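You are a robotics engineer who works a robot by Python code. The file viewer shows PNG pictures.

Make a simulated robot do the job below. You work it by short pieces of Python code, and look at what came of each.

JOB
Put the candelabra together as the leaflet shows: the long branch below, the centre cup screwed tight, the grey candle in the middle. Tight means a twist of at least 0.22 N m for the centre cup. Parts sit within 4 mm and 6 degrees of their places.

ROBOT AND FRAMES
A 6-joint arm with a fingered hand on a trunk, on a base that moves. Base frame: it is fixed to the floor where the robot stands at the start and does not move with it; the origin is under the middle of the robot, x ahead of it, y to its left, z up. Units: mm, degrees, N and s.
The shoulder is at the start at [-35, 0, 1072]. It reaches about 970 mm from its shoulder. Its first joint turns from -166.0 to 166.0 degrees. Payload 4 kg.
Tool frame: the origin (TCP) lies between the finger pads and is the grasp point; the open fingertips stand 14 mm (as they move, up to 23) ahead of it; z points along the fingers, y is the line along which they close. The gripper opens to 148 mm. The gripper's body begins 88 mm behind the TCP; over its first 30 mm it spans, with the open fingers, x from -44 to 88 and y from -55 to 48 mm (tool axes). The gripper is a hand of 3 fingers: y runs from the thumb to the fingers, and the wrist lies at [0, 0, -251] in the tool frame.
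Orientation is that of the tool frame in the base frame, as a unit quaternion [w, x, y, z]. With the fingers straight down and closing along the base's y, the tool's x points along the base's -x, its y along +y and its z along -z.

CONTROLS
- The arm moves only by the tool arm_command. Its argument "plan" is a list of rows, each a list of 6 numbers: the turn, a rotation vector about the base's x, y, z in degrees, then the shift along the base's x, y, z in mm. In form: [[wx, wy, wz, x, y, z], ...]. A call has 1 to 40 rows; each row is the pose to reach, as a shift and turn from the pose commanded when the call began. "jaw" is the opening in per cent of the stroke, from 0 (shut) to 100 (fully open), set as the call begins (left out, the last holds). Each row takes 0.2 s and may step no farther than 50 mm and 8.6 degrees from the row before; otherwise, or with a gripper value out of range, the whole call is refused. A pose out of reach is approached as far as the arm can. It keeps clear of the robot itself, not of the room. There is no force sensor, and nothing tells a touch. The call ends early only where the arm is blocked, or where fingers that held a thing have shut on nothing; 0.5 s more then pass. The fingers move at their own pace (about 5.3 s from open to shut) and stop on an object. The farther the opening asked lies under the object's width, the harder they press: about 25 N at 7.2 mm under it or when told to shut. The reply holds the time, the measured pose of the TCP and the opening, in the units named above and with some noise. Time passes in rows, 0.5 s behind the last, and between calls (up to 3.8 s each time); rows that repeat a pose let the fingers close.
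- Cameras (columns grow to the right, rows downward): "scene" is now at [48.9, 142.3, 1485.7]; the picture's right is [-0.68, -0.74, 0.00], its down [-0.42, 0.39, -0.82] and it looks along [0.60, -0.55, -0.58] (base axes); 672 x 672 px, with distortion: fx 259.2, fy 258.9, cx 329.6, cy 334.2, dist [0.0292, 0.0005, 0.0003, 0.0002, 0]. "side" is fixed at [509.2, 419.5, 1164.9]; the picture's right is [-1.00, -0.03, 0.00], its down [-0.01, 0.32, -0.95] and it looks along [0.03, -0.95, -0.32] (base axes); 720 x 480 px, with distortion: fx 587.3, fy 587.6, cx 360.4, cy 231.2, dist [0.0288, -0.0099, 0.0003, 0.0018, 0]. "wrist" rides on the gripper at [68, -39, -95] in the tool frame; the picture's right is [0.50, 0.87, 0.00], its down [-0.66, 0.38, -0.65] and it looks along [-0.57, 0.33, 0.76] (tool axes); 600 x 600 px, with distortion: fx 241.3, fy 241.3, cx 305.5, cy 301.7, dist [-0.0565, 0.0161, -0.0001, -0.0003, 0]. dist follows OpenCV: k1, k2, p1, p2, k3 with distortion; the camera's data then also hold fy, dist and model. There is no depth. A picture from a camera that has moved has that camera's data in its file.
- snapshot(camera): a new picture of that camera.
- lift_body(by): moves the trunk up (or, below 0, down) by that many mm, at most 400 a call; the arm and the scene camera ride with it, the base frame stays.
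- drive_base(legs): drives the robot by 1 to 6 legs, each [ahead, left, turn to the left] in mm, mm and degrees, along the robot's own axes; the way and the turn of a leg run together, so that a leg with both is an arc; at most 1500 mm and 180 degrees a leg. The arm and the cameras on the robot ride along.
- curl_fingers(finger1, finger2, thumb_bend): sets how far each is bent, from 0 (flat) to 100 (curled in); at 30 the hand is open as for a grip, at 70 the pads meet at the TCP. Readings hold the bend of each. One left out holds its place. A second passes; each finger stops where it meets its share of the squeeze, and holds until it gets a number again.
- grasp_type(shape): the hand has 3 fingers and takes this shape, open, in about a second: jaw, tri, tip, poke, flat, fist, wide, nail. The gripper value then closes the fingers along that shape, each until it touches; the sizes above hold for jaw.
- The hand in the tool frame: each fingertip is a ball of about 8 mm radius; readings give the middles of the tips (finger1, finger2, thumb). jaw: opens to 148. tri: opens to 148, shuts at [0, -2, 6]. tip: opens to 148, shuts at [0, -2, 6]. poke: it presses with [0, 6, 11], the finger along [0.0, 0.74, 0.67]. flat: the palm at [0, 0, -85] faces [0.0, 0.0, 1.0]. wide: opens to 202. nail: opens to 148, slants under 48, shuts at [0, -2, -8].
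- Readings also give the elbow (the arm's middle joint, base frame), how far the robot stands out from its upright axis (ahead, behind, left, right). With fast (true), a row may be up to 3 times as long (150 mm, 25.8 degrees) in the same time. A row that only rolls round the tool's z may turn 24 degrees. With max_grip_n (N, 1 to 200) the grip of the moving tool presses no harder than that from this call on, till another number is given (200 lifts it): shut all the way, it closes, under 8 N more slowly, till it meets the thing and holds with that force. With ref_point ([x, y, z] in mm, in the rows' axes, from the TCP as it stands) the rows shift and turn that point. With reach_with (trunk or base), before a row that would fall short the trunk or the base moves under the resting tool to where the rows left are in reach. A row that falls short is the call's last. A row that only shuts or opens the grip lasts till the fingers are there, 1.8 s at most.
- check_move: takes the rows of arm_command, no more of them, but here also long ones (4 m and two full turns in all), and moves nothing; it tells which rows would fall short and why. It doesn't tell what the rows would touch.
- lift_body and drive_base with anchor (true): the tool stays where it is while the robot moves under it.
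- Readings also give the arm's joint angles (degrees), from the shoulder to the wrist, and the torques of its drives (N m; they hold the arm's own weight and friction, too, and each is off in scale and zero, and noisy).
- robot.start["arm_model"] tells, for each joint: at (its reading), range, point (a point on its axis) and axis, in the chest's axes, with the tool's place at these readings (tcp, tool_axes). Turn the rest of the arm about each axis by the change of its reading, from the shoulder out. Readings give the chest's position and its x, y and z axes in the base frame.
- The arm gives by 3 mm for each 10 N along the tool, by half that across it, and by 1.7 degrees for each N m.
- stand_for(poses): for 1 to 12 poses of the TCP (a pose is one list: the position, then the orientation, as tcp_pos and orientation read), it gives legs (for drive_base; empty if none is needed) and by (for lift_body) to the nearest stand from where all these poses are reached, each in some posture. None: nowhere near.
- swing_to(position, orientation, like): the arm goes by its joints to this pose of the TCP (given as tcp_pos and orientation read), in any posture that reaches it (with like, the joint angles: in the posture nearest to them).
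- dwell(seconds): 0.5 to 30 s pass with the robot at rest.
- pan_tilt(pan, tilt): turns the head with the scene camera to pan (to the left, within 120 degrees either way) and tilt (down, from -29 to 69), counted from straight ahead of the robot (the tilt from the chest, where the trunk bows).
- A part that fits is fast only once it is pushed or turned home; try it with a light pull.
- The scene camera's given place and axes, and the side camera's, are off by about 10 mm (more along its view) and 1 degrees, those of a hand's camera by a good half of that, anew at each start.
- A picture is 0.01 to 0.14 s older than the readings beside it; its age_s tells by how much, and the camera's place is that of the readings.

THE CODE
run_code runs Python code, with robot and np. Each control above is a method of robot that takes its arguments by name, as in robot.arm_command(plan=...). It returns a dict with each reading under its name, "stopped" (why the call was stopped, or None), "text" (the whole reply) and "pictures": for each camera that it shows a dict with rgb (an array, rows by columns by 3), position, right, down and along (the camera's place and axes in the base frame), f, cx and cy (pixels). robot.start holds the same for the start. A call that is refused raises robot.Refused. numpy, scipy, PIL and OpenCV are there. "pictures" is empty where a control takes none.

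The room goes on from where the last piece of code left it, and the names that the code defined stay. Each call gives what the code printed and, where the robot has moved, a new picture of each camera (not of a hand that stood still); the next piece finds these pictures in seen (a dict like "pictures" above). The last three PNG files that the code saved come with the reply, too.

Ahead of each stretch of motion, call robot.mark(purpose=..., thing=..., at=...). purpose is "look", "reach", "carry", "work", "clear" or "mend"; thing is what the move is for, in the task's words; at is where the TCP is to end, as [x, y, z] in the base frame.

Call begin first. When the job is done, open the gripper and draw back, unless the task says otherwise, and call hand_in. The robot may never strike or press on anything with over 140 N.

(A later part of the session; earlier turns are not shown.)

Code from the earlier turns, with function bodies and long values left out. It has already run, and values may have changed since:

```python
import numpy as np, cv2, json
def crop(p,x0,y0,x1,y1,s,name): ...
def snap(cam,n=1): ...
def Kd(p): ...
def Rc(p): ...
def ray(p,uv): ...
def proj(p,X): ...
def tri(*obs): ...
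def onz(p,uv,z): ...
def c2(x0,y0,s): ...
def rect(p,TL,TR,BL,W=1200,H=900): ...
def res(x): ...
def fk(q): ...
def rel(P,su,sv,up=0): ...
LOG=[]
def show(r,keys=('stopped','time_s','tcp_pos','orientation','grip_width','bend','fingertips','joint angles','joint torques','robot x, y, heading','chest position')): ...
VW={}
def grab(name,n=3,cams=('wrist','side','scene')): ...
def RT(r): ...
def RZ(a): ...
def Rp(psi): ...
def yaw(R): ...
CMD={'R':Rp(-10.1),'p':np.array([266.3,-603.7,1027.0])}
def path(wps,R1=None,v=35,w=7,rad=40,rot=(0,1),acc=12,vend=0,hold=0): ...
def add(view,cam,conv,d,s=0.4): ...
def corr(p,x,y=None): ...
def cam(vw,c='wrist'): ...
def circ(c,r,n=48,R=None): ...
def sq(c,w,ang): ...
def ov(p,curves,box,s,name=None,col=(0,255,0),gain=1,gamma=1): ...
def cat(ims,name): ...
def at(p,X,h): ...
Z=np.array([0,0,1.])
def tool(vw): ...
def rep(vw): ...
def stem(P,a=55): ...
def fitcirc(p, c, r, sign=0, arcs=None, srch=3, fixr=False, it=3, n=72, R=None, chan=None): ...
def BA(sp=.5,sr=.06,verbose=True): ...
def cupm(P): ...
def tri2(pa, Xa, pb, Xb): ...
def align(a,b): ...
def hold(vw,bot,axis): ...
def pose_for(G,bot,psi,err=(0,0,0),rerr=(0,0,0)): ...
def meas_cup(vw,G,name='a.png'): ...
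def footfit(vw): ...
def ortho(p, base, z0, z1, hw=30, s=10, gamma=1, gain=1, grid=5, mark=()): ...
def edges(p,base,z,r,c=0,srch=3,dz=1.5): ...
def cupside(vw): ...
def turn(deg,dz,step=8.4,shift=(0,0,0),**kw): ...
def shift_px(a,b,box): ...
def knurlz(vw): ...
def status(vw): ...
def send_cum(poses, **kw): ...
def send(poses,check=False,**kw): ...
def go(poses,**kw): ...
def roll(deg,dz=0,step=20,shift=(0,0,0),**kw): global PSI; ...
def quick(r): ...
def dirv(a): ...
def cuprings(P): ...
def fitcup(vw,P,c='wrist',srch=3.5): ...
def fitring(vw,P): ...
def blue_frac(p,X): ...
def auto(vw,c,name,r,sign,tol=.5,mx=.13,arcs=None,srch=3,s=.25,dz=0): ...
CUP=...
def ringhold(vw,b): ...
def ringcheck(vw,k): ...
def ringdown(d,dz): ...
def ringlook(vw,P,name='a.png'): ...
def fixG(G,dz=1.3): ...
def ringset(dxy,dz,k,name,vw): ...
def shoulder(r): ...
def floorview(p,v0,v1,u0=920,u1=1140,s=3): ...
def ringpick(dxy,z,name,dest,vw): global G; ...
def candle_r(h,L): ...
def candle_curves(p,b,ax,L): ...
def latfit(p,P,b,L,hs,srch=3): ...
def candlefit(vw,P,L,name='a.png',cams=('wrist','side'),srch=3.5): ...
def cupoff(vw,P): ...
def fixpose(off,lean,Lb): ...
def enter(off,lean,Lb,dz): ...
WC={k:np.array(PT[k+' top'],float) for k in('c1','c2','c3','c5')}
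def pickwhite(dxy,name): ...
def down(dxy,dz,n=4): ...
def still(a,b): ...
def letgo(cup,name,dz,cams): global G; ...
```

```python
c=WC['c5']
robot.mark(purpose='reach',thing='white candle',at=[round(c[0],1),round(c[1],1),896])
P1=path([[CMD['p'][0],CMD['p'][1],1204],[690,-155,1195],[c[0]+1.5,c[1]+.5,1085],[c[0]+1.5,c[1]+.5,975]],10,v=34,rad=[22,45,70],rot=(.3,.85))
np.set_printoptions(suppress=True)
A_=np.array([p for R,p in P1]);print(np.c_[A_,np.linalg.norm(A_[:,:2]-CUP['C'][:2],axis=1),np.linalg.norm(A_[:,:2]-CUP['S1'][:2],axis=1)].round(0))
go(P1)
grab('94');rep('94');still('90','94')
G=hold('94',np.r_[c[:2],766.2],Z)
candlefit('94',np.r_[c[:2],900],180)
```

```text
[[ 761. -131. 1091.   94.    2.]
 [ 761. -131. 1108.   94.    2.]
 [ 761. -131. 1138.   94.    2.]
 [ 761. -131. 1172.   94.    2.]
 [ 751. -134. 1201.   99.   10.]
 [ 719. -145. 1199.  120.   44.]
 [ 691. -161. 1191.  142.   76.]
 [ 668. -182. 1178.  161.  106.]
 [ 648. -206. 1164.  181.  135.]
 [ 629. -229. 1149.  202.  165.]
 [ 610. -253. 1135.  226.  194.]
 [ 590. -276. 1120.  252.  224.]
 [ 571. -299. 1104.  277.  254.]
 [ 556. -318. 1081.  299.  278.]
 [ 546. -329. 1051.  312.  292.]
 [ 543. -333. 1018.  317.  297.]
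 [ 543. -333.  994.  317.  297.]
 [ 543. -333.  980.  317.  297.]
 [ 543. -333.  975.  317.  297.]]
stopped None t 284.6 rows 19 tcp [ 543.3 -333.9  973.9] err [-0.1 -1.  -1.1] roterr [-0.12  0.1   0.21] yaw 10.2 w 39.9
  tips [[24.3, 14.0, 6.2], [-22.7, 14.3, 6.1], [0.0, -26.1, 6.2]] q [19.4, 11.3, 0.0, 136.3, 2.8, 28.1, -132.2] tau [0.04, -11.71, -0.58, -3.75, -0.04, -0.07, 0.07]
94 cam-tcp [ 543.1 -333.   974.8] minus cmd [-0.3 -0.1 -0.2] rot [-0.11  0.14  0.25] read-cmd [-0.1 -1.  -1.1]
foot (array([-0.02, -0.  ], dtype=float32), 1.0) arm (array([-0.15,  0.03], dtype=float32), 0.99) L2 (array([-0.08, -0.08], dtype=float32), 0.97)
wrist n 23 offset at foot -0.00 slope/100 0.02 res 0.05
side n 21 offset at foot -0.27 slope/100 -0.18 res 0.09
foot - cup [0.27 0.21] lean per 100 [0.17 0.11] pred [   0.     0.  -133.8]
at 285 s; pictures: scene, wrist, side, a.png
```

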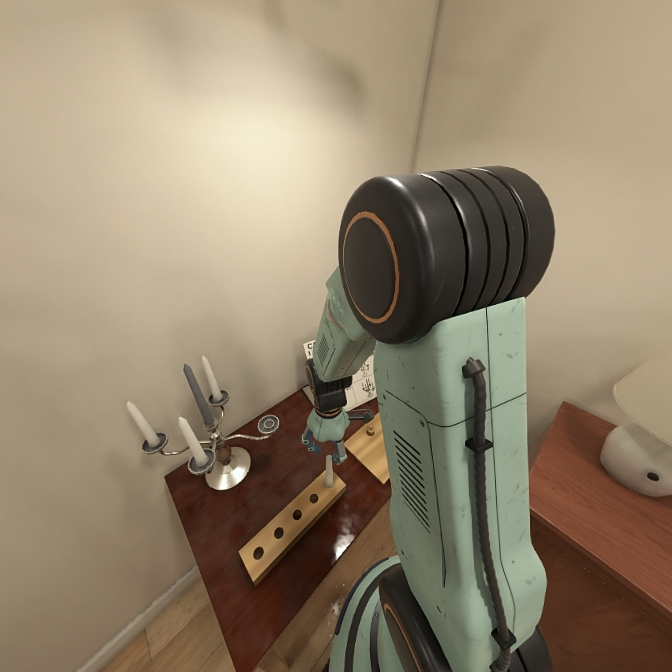

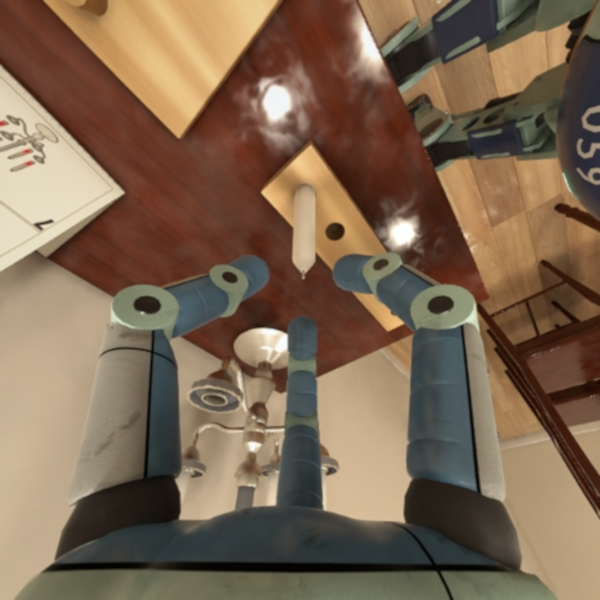

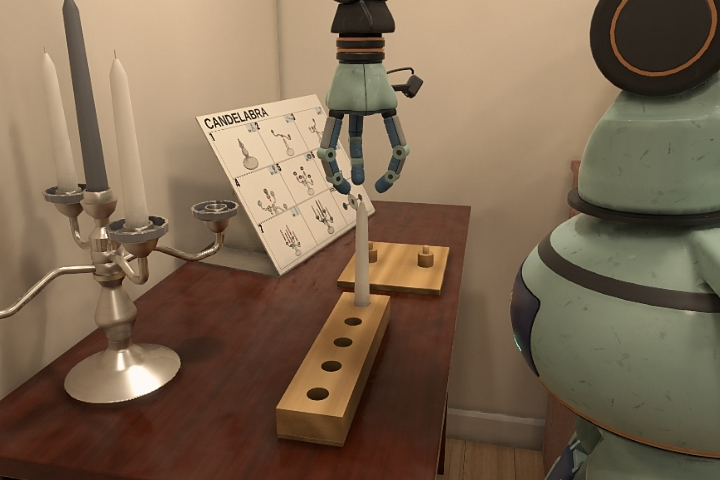

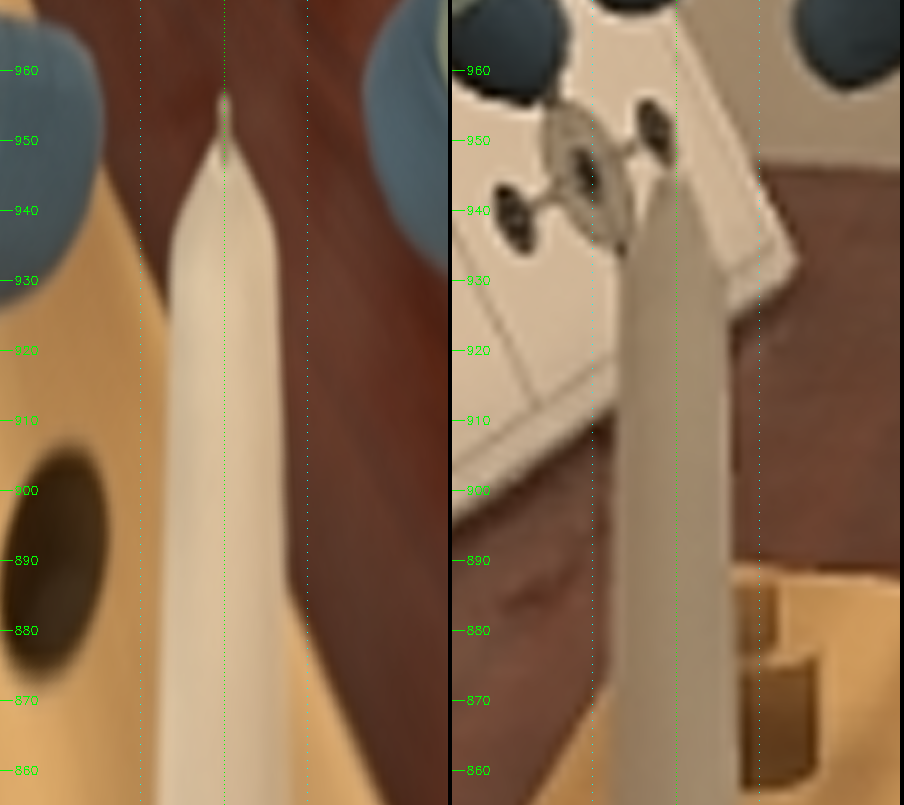

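```python
pickwhite([0,0],'95')
R,t=tool('95g');G=hold('95g',np.r_[t[:2]+[-.6,.7],t[2]-129.3],Z)
R1,p1=pose_for(G,CUP['L2']+12*Z,10,err=(-.3,-.6,0))
robot.mark(purpose='carry',thing='white candle',at=(p1-34*Z).round(1).tolist())
P1=path([CMD['p']+150*Z,[650,-316,1120],np.r_[p1[:2],1124],p1],R1,v=30,acc=7,rad=[60,50,24],rot=(.3,.8))
A_=np.array([p for R,p in P1]);print(np.c_[A_,np.linalg.norm(A_[:,:2]-CUP['L2'][:2],axis=1)].round(0))
go(P1)
grab('96');rep('96');still('94','96')
X=candlefit('96',CUP['L2'],180)
print(cupoff('96',CUP['L2']),CUP['L2'])
```

```text
stopped None t 286.3 rows 7 tcp [ 542.1 -333.6  895. ] err [-1.3 -0.7 -1. ] roterr [-0.24  0.09  0.21] yaw 10.2 w 39.9
  tips [[24.3, 14.0, 6.2], [-22.7, 14.3, 6.1], [0.0, -26.1, 6.2]] q [19.2, 24.3, 0.0, 137.5, 5.4, 13.9, -134.7] tau [0.08, -14.12, -0.44, -2.0, 0.02, -0.05, 0.01]
stopped None t 288.7 rows 5 tcp [ 542.  -333.5  895.1] err [-1.4 -0.6 -0.9] roterr [-0.23 -0.02  0.21] yaw 10.2 w 14.4
  tips [[12.2, 7.4, 5.4], [-10.7, 7.2, 4.5], [0.3, -12.8, 4.8]] q [19.2, 24.3, 0.0, 137.5, 5.4, 13.8, -134.7] tau [0.23, -13.66, -0.16, -2.35, -0.01, -0.06, -0.03]
95g cam-tcp [ 541.4 -333.7  895.9] minus cmd [-1.9 -0.8 -0.1] rot [-0.21  0.06  0.21] read-cmd [-1.4 -0.6 -0.9]
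[[ 543. -333.  899.  190.]
 [ 543. -333.  909.  190.]
 [ 543. -333.  926.  190.]
 [ 543. -333.  950.  190.]
 [ 543. -333.  979.  190.]
 [ 545. -333. 1007.  188.]
 [ 553. -331. 1035.  180.]
 [ 569. -329. 1059.  164.]
 [ 590. -326. 1078.  143.]
 [ 613. -322. 1094.  119.]
 [ 638. -318. 1108.   94.]
 [ 665. -314. 1118.   67.]
 [ 693. -309. 1122.   38.]
 [ 717. -305. 1122.   14.]
 [ 730. -303. 1111.    1.]
 [ 731. -303. 1097.    1.]
 [ 731. -303. 1089.    1.]
 [ 731. -303. 1087.    1.]]
stopped None t 292.8 rows 18 tcp [ 731.2 -303.  1087.4] err [-0.3  0.   0.8] roterr [-0.02 -0.08  0.21] yaw 10.2 w 14.5
  tips [[12.2, 7.4, 5.4], [-10.7, 7.2, 4.5], [0.3, -12.8, 4.8]] q [5.5, 19.0, 0.0, 98.8, 0.3, 57.6, -116.0] tau [-0.06, -15.85, -0.31, -6.43, -0.06, -0.13, 0.03]
96 cam-tcp [ 729.5 -303.6 1086.9] minus cmd [-2.  -0.6  0.3] rot [-0.11  0.09  0.17] read-cmd [-0.3  0.   0.8]
foot (array([0.08, 0.22], dtype=float32), 0.92) arm (array([-0.01,  0.05], dtype=float32), 0.99) L2 (array([0.01, 0.09], dtype=float32), 0.99)
wrist n 16 offset at foot -0.97 slope/100 0.55 res 0.07
side n 14 offset at foot -0.47 slope/100 -0.08 res 0.14
foot - cup [0.1  1.31] lean per 100 [ 0.24 -0.51] pred [-1.9 -0.3 12.3]
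(array([ 729.47, -302.54,  945.3 ]), 11.9, 0.15) [ 730.6 -302.9  945.3]
at 293 s; pictures: scene, wrist, side, a.png
```

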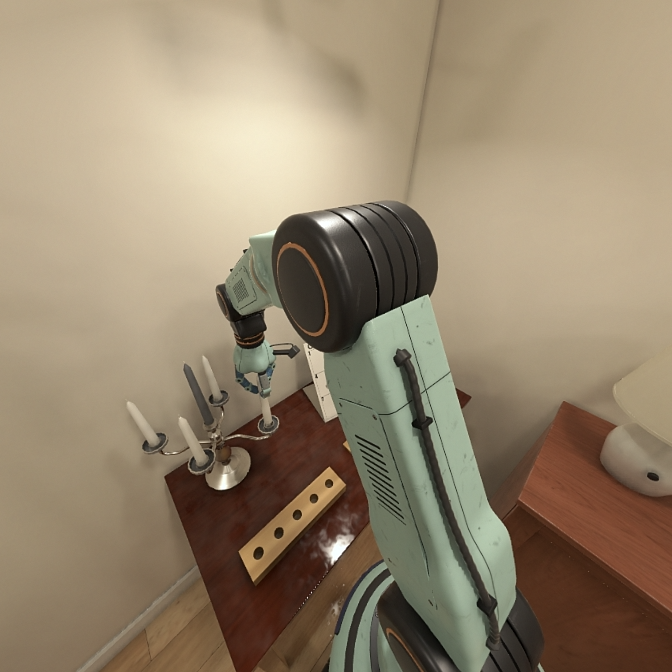

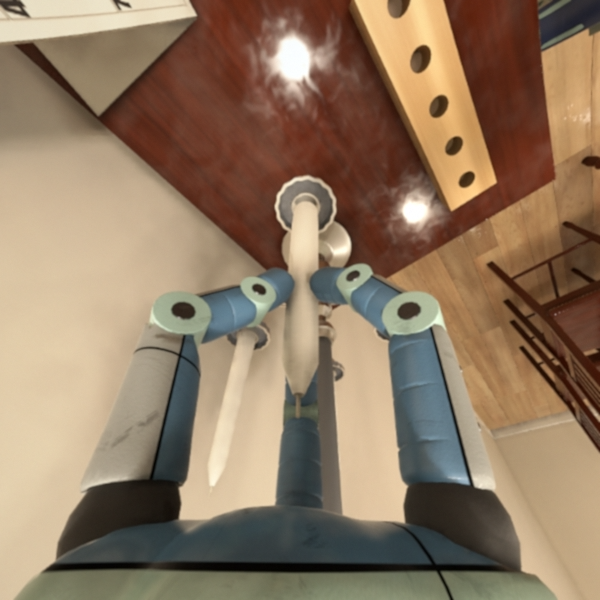

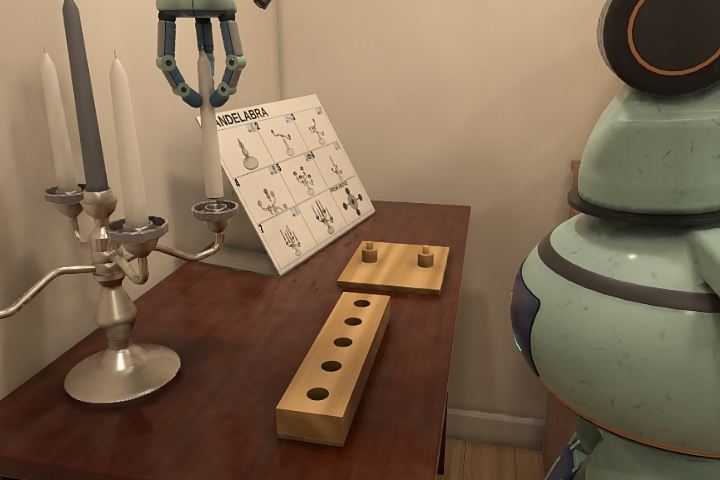

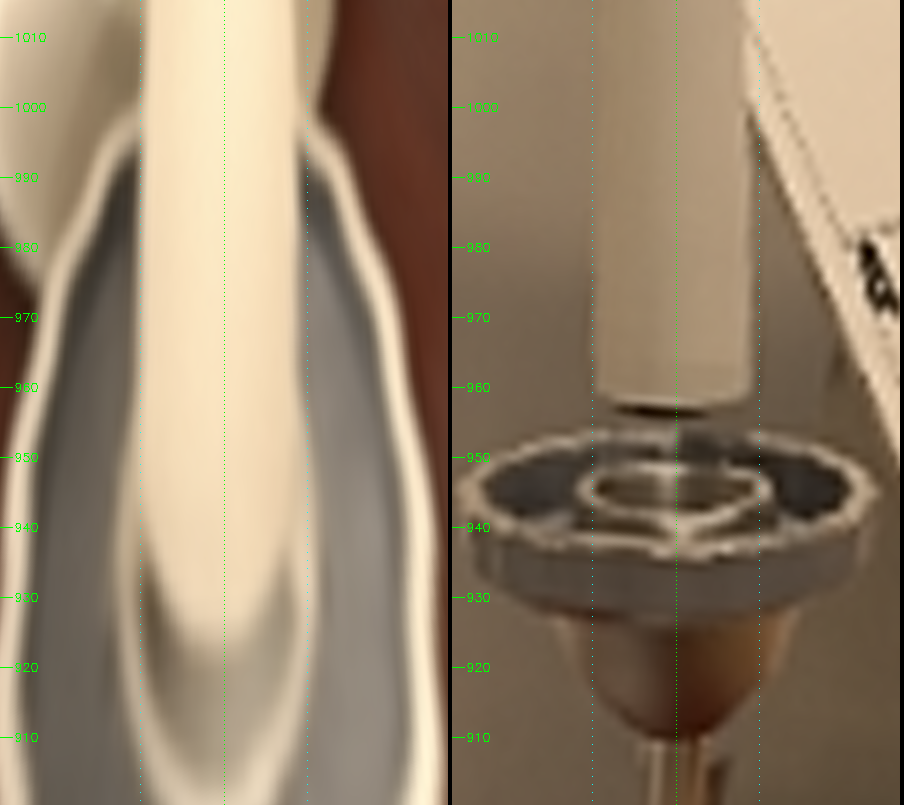

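```python
tau0=LOG[-1]['joint torques'][1]
r=down([-.1,-.1],16.2)
if r['joint torques'][1]-tau0<1.6:
    down([0,0],20.0,5)
grab('97');rep('97');still('96','97')
print('wick',shift_px(VW['96']['wrist'],VW['97']['wrist'],(285,370,315,420)))
X=candlefit('97',CUP['L2'],180)
```

```text
stopped None t 294.0 rows 4 tcp [ 729.8 -304.6 1070.2] err [-1.6 -1.5 -0.2] roterr [-0.03  0.03  0.21] yaw 10.2 w 14.5
  tips [[12.2, 7.4, 5.4], [-10.7, 7.2, 4.5], [0.3, -12.8, 4.8]] q [5.6, 20.1, 0.0, 100.1, 0.3, 55.2, -116.1] tau [0.2, -15.84, -0.08, -6.18, -0.06, -0.03, -0.01]
stopped None t 295.3 rows 5 tcp [ 731.1 -303.2 1052.1] err [-0.3 -0.1  1.7] roterr [-0.02 -0.08  0.21] yaw 10.2 w 14.5
  tips [[12.2, 7.4, 5.4], [-10.7, 7.2, 4.5], [0.3, -12.8, 4.8]] q [5.5, 21.6, 0.0, 101.1, 0.3, 52.7, -116.0] tau [0.45, -15.05, -0.24, -4.74, -0.07, -0.14, 0.0]
97 cam-tcp [ 731.7 -303.4 1052.8] minus cmd [ 0.3 -0.3  2.4] rot [ 0.   -0.03  0.16] read-cmd [-0.3 -0.1  1.7]
foot (array([ 0.01, -0.  ], dtype=float32), 1.0) arm (array([ 0.02, -0.01], dtype=float32), 1.0) L2 (array([0.02, 0.07], dtype=float32), 0.99)
wick (array([0.19, 0.53], dtype=float32), 0.93)
wrist n 15 offset at foot 0.48 slope/100 0.37 res 0.04
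side n 15 offset at foot -0.65 slope/100 0.09 res 0.16
foot - cup [ 0.7  -0.06] lean per 100 [ 0.04 -0.45] pred [  0.6   0.2 -21.8]
at 295 s; pictures: scene, wrist, side, a.png
```

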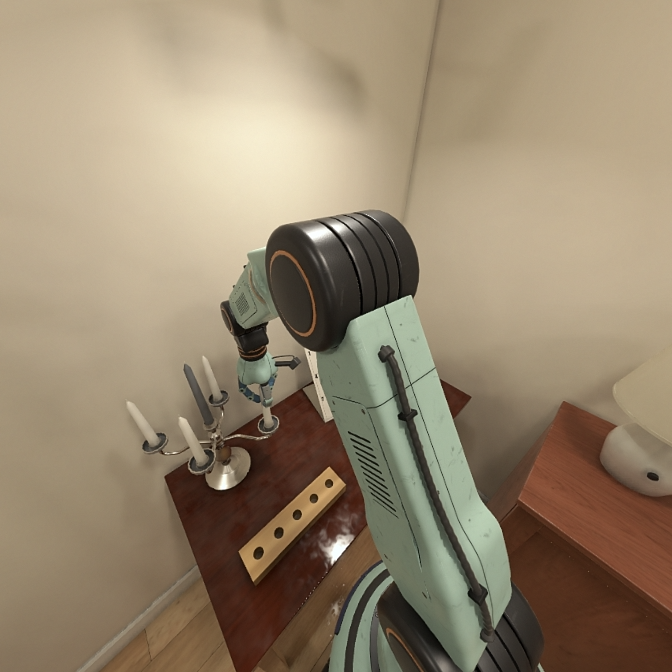

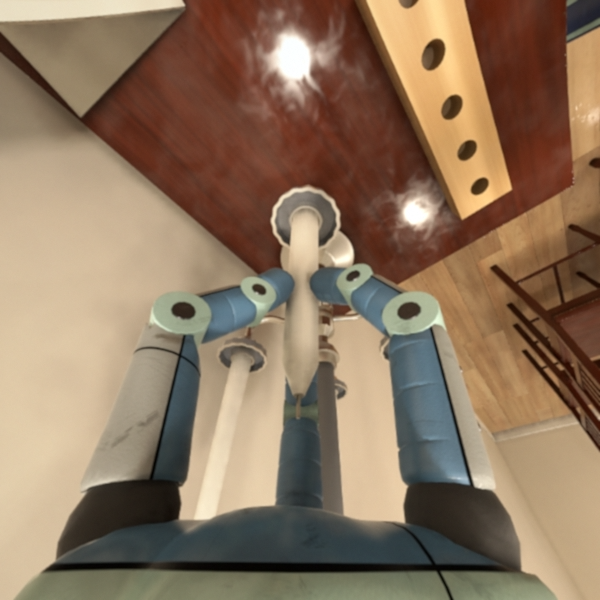

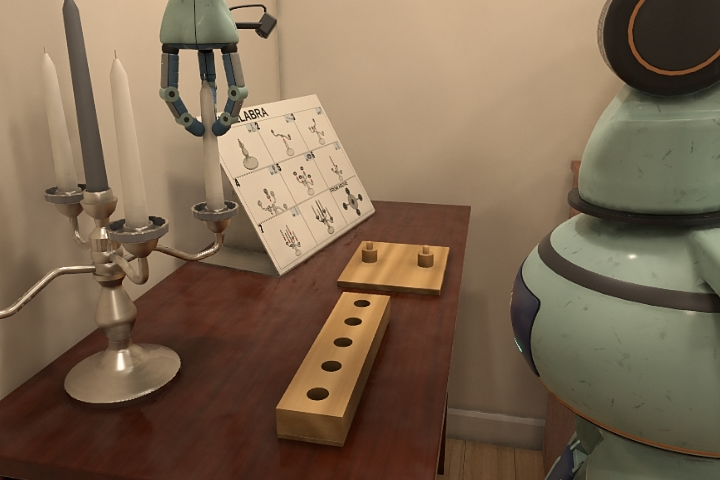

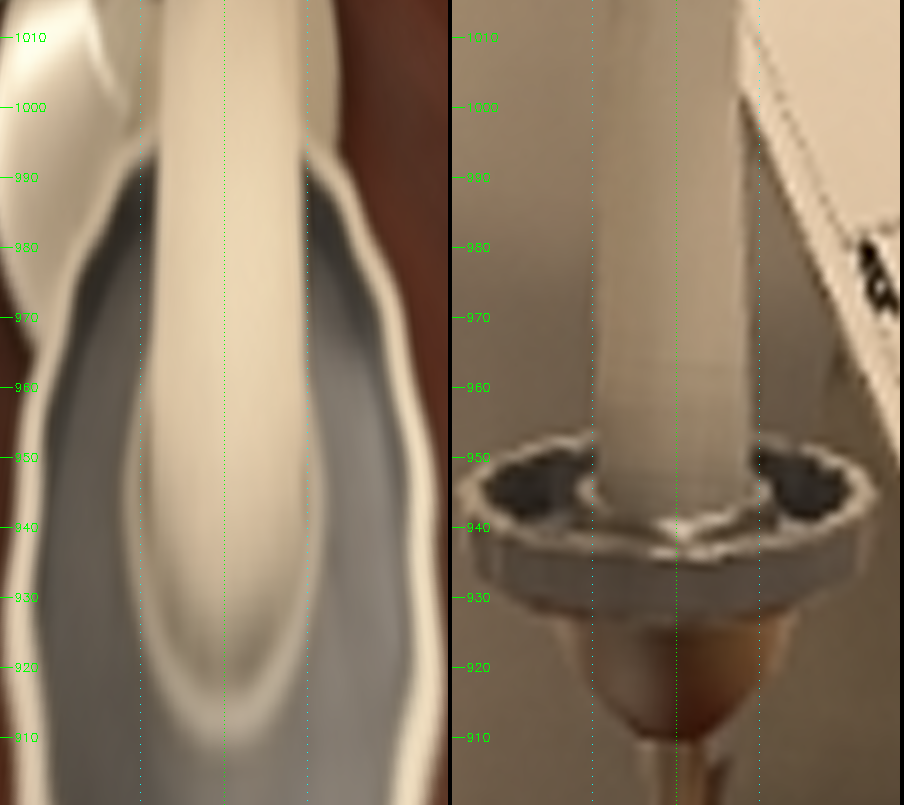

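```python
robot.mark(purpose='clear',thing='white candle',at=[575,-345,1175])
send([(CMD['R'],CMD['p']+1.5*Z)]*4,jaw=26)
assert LOG[-1]['grip_width']>33
P1=path([[CMD['p'][0],CMD['p'][1],1172],[575,-345,1175]],10,v=30,acc=10,rad=24,rot=(.4,1))
go(P1,jaw=100)
grab('98',n=8);still('94','98')
ims=[]
for c,box,s in(('side',(0,0,260,420),2.6),('scene',(110,340,300,500),5)):
    p=cam('98',c);cv=[]
    for k in CUP: cv+=candle_curves(p,CUP[k]-22*Z,Z,220 if k=='C' else 180)[:3]
    ims.append(ov(p,cv,box,s))
cat(ims,'a.png')
for k in CUP:
    G=hold('98',CUP[k]-22*Z,Z);print(k)
    try: candlefit('98',CUP[k],220 if k=='C' else 180,name='b.png',cams=('scene',) if k=='L1' else ('side','scene'))
    except Exception as e: print(e)
crop(VW['98']['side'],20,170,250,330,5,'b.png')
```

```text
stopped None t 296.4 rows 4 tcp [ 731.6 -302.9 1051.4] err [ 0.2  0.2 -0.5] roterr [-0.03  0.03  0.21] yaw 10.2 w 40.6
  tips [[23.8, 14.1, 5.0], [-23.0, 14.1, 5.4], [-0.6, -27.6, 4.7]] q [5.4, 21.6, 0.0, 101.0, 0.3, 52.8, -115.9] tau [-0.07, -16.88, -0.13, -6.19, -0.11, 0.02, -0.01]
stopped None t 299.5 rows 13 tcp [ 574.7 -345.8 1173.4] err [-0.3 -0.8 -1.6] roterr [-0.23 -0.02  0.21] yaw 10.2 w 148.0
  tips [[70.9, 40.1, 6.2], [-71.5, 40.0, 6.8], [0.0, -82.0, 6.5]] q [19.5, -4.5, 0.0, 115.2, 1.5, 64.8, -130.5] tau [0.24, -8.25, -0.14, -7.24, -0.09, 0.06, 0.07]
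foot (array([0.02, 0.01], dtype=float32), 1.0) arm (array([ 0.1 , -0.03], dtype=float32), 1.0) L2 (array([0.02, 0.02], dtype=float32), 0.99)
S1
side n 24 offset at foot -0.15 slope/100 0.01 res 0.05
scene n 20 offset at foot -0.15 slope/100 0.10 res 0.08
foot - cup [0.1  0.13] lean per 100 [ 0.04 -0.11] pred [  0.   0. -22.]
S2
side n 22 offset at foot -0.61 slope/100 0.04 res 0.10
scene n 16 offset at foot -1.42 slope/100 0.46 res 0.20
foot - cup [-0.19  1.58] lean per 100 [ 0.29 -0.6 ] pred [  0.   0. -22.]
L1
scene n 22 offset at foot -0.92 slope/100 0.28 res 0.12
C
side n 29 offset at foot 0.14 slope/100 0.07 res 0.06
scene n 29 offset at foot -0.94 slope/100 0.15 res 0.10
foot - cup [-0.77  1.21] lean per 100 [ 0.   -0.16] pred [ -0.   0. -22.]
L2
side n 20 offset at foot -0.81 slope/100 0.27 res 0.11
scene n 16 offset at foot -1.28 slope/100 0.48 res 0.14
foot - cup [0.49 1.2 ] lean per 100 [-0.14 -0.47] pred [ -0.   0. -22.]
at 299 s; pictures: scene, wrist, side, a.png, b.png
```

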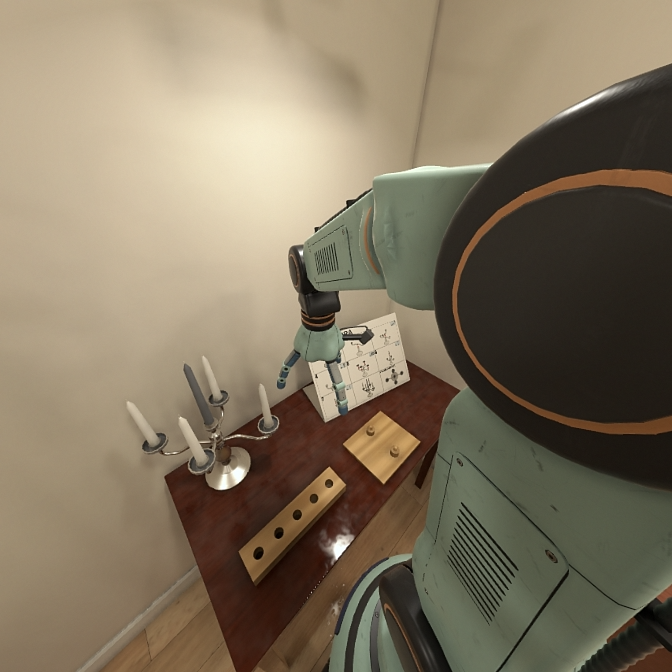

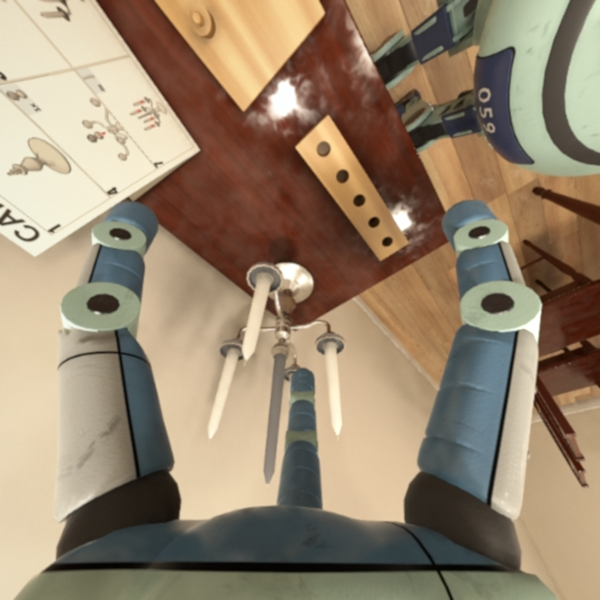

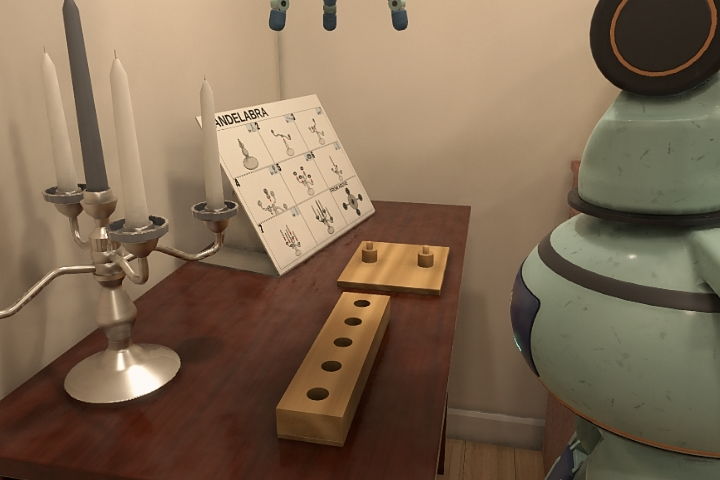

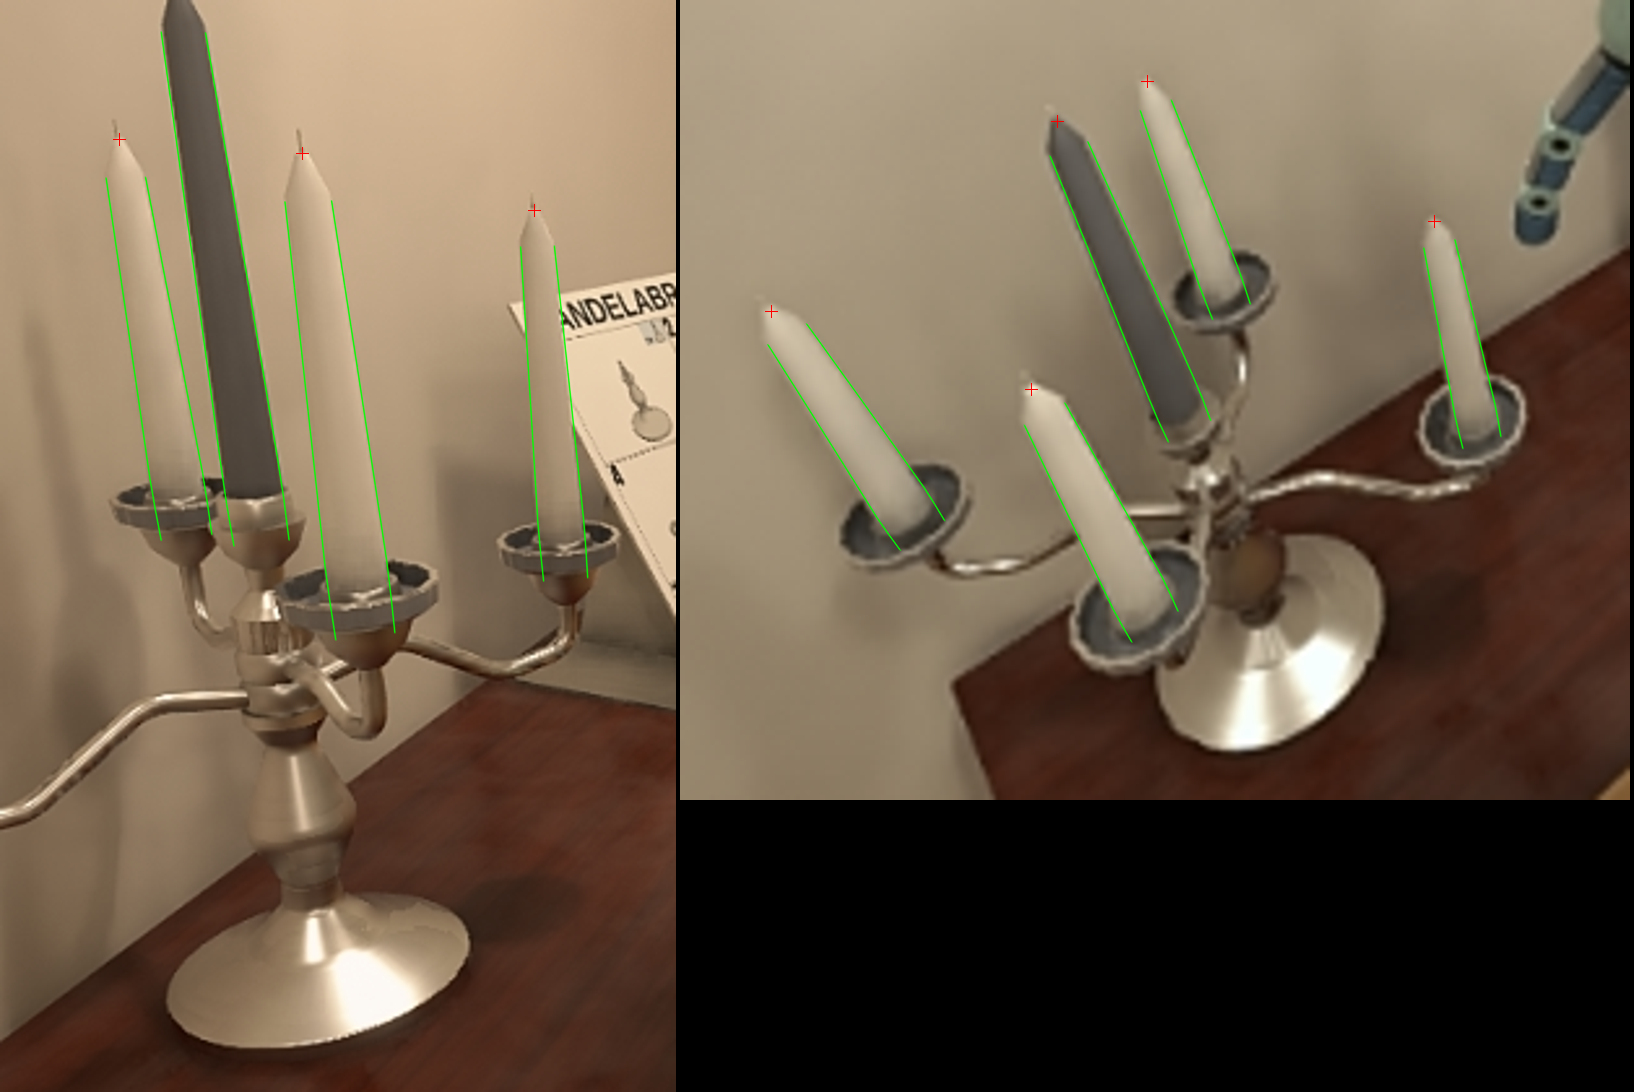

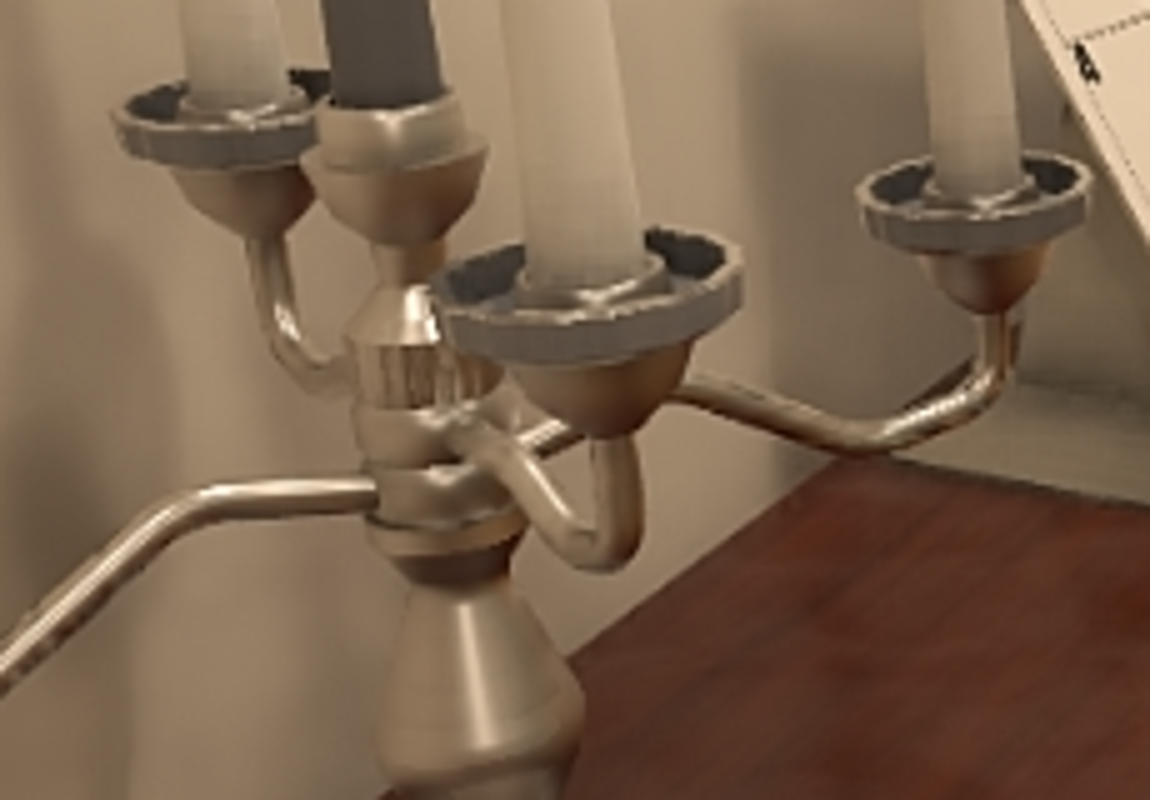

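Request:
hand_in()

```text
Handed in.
```

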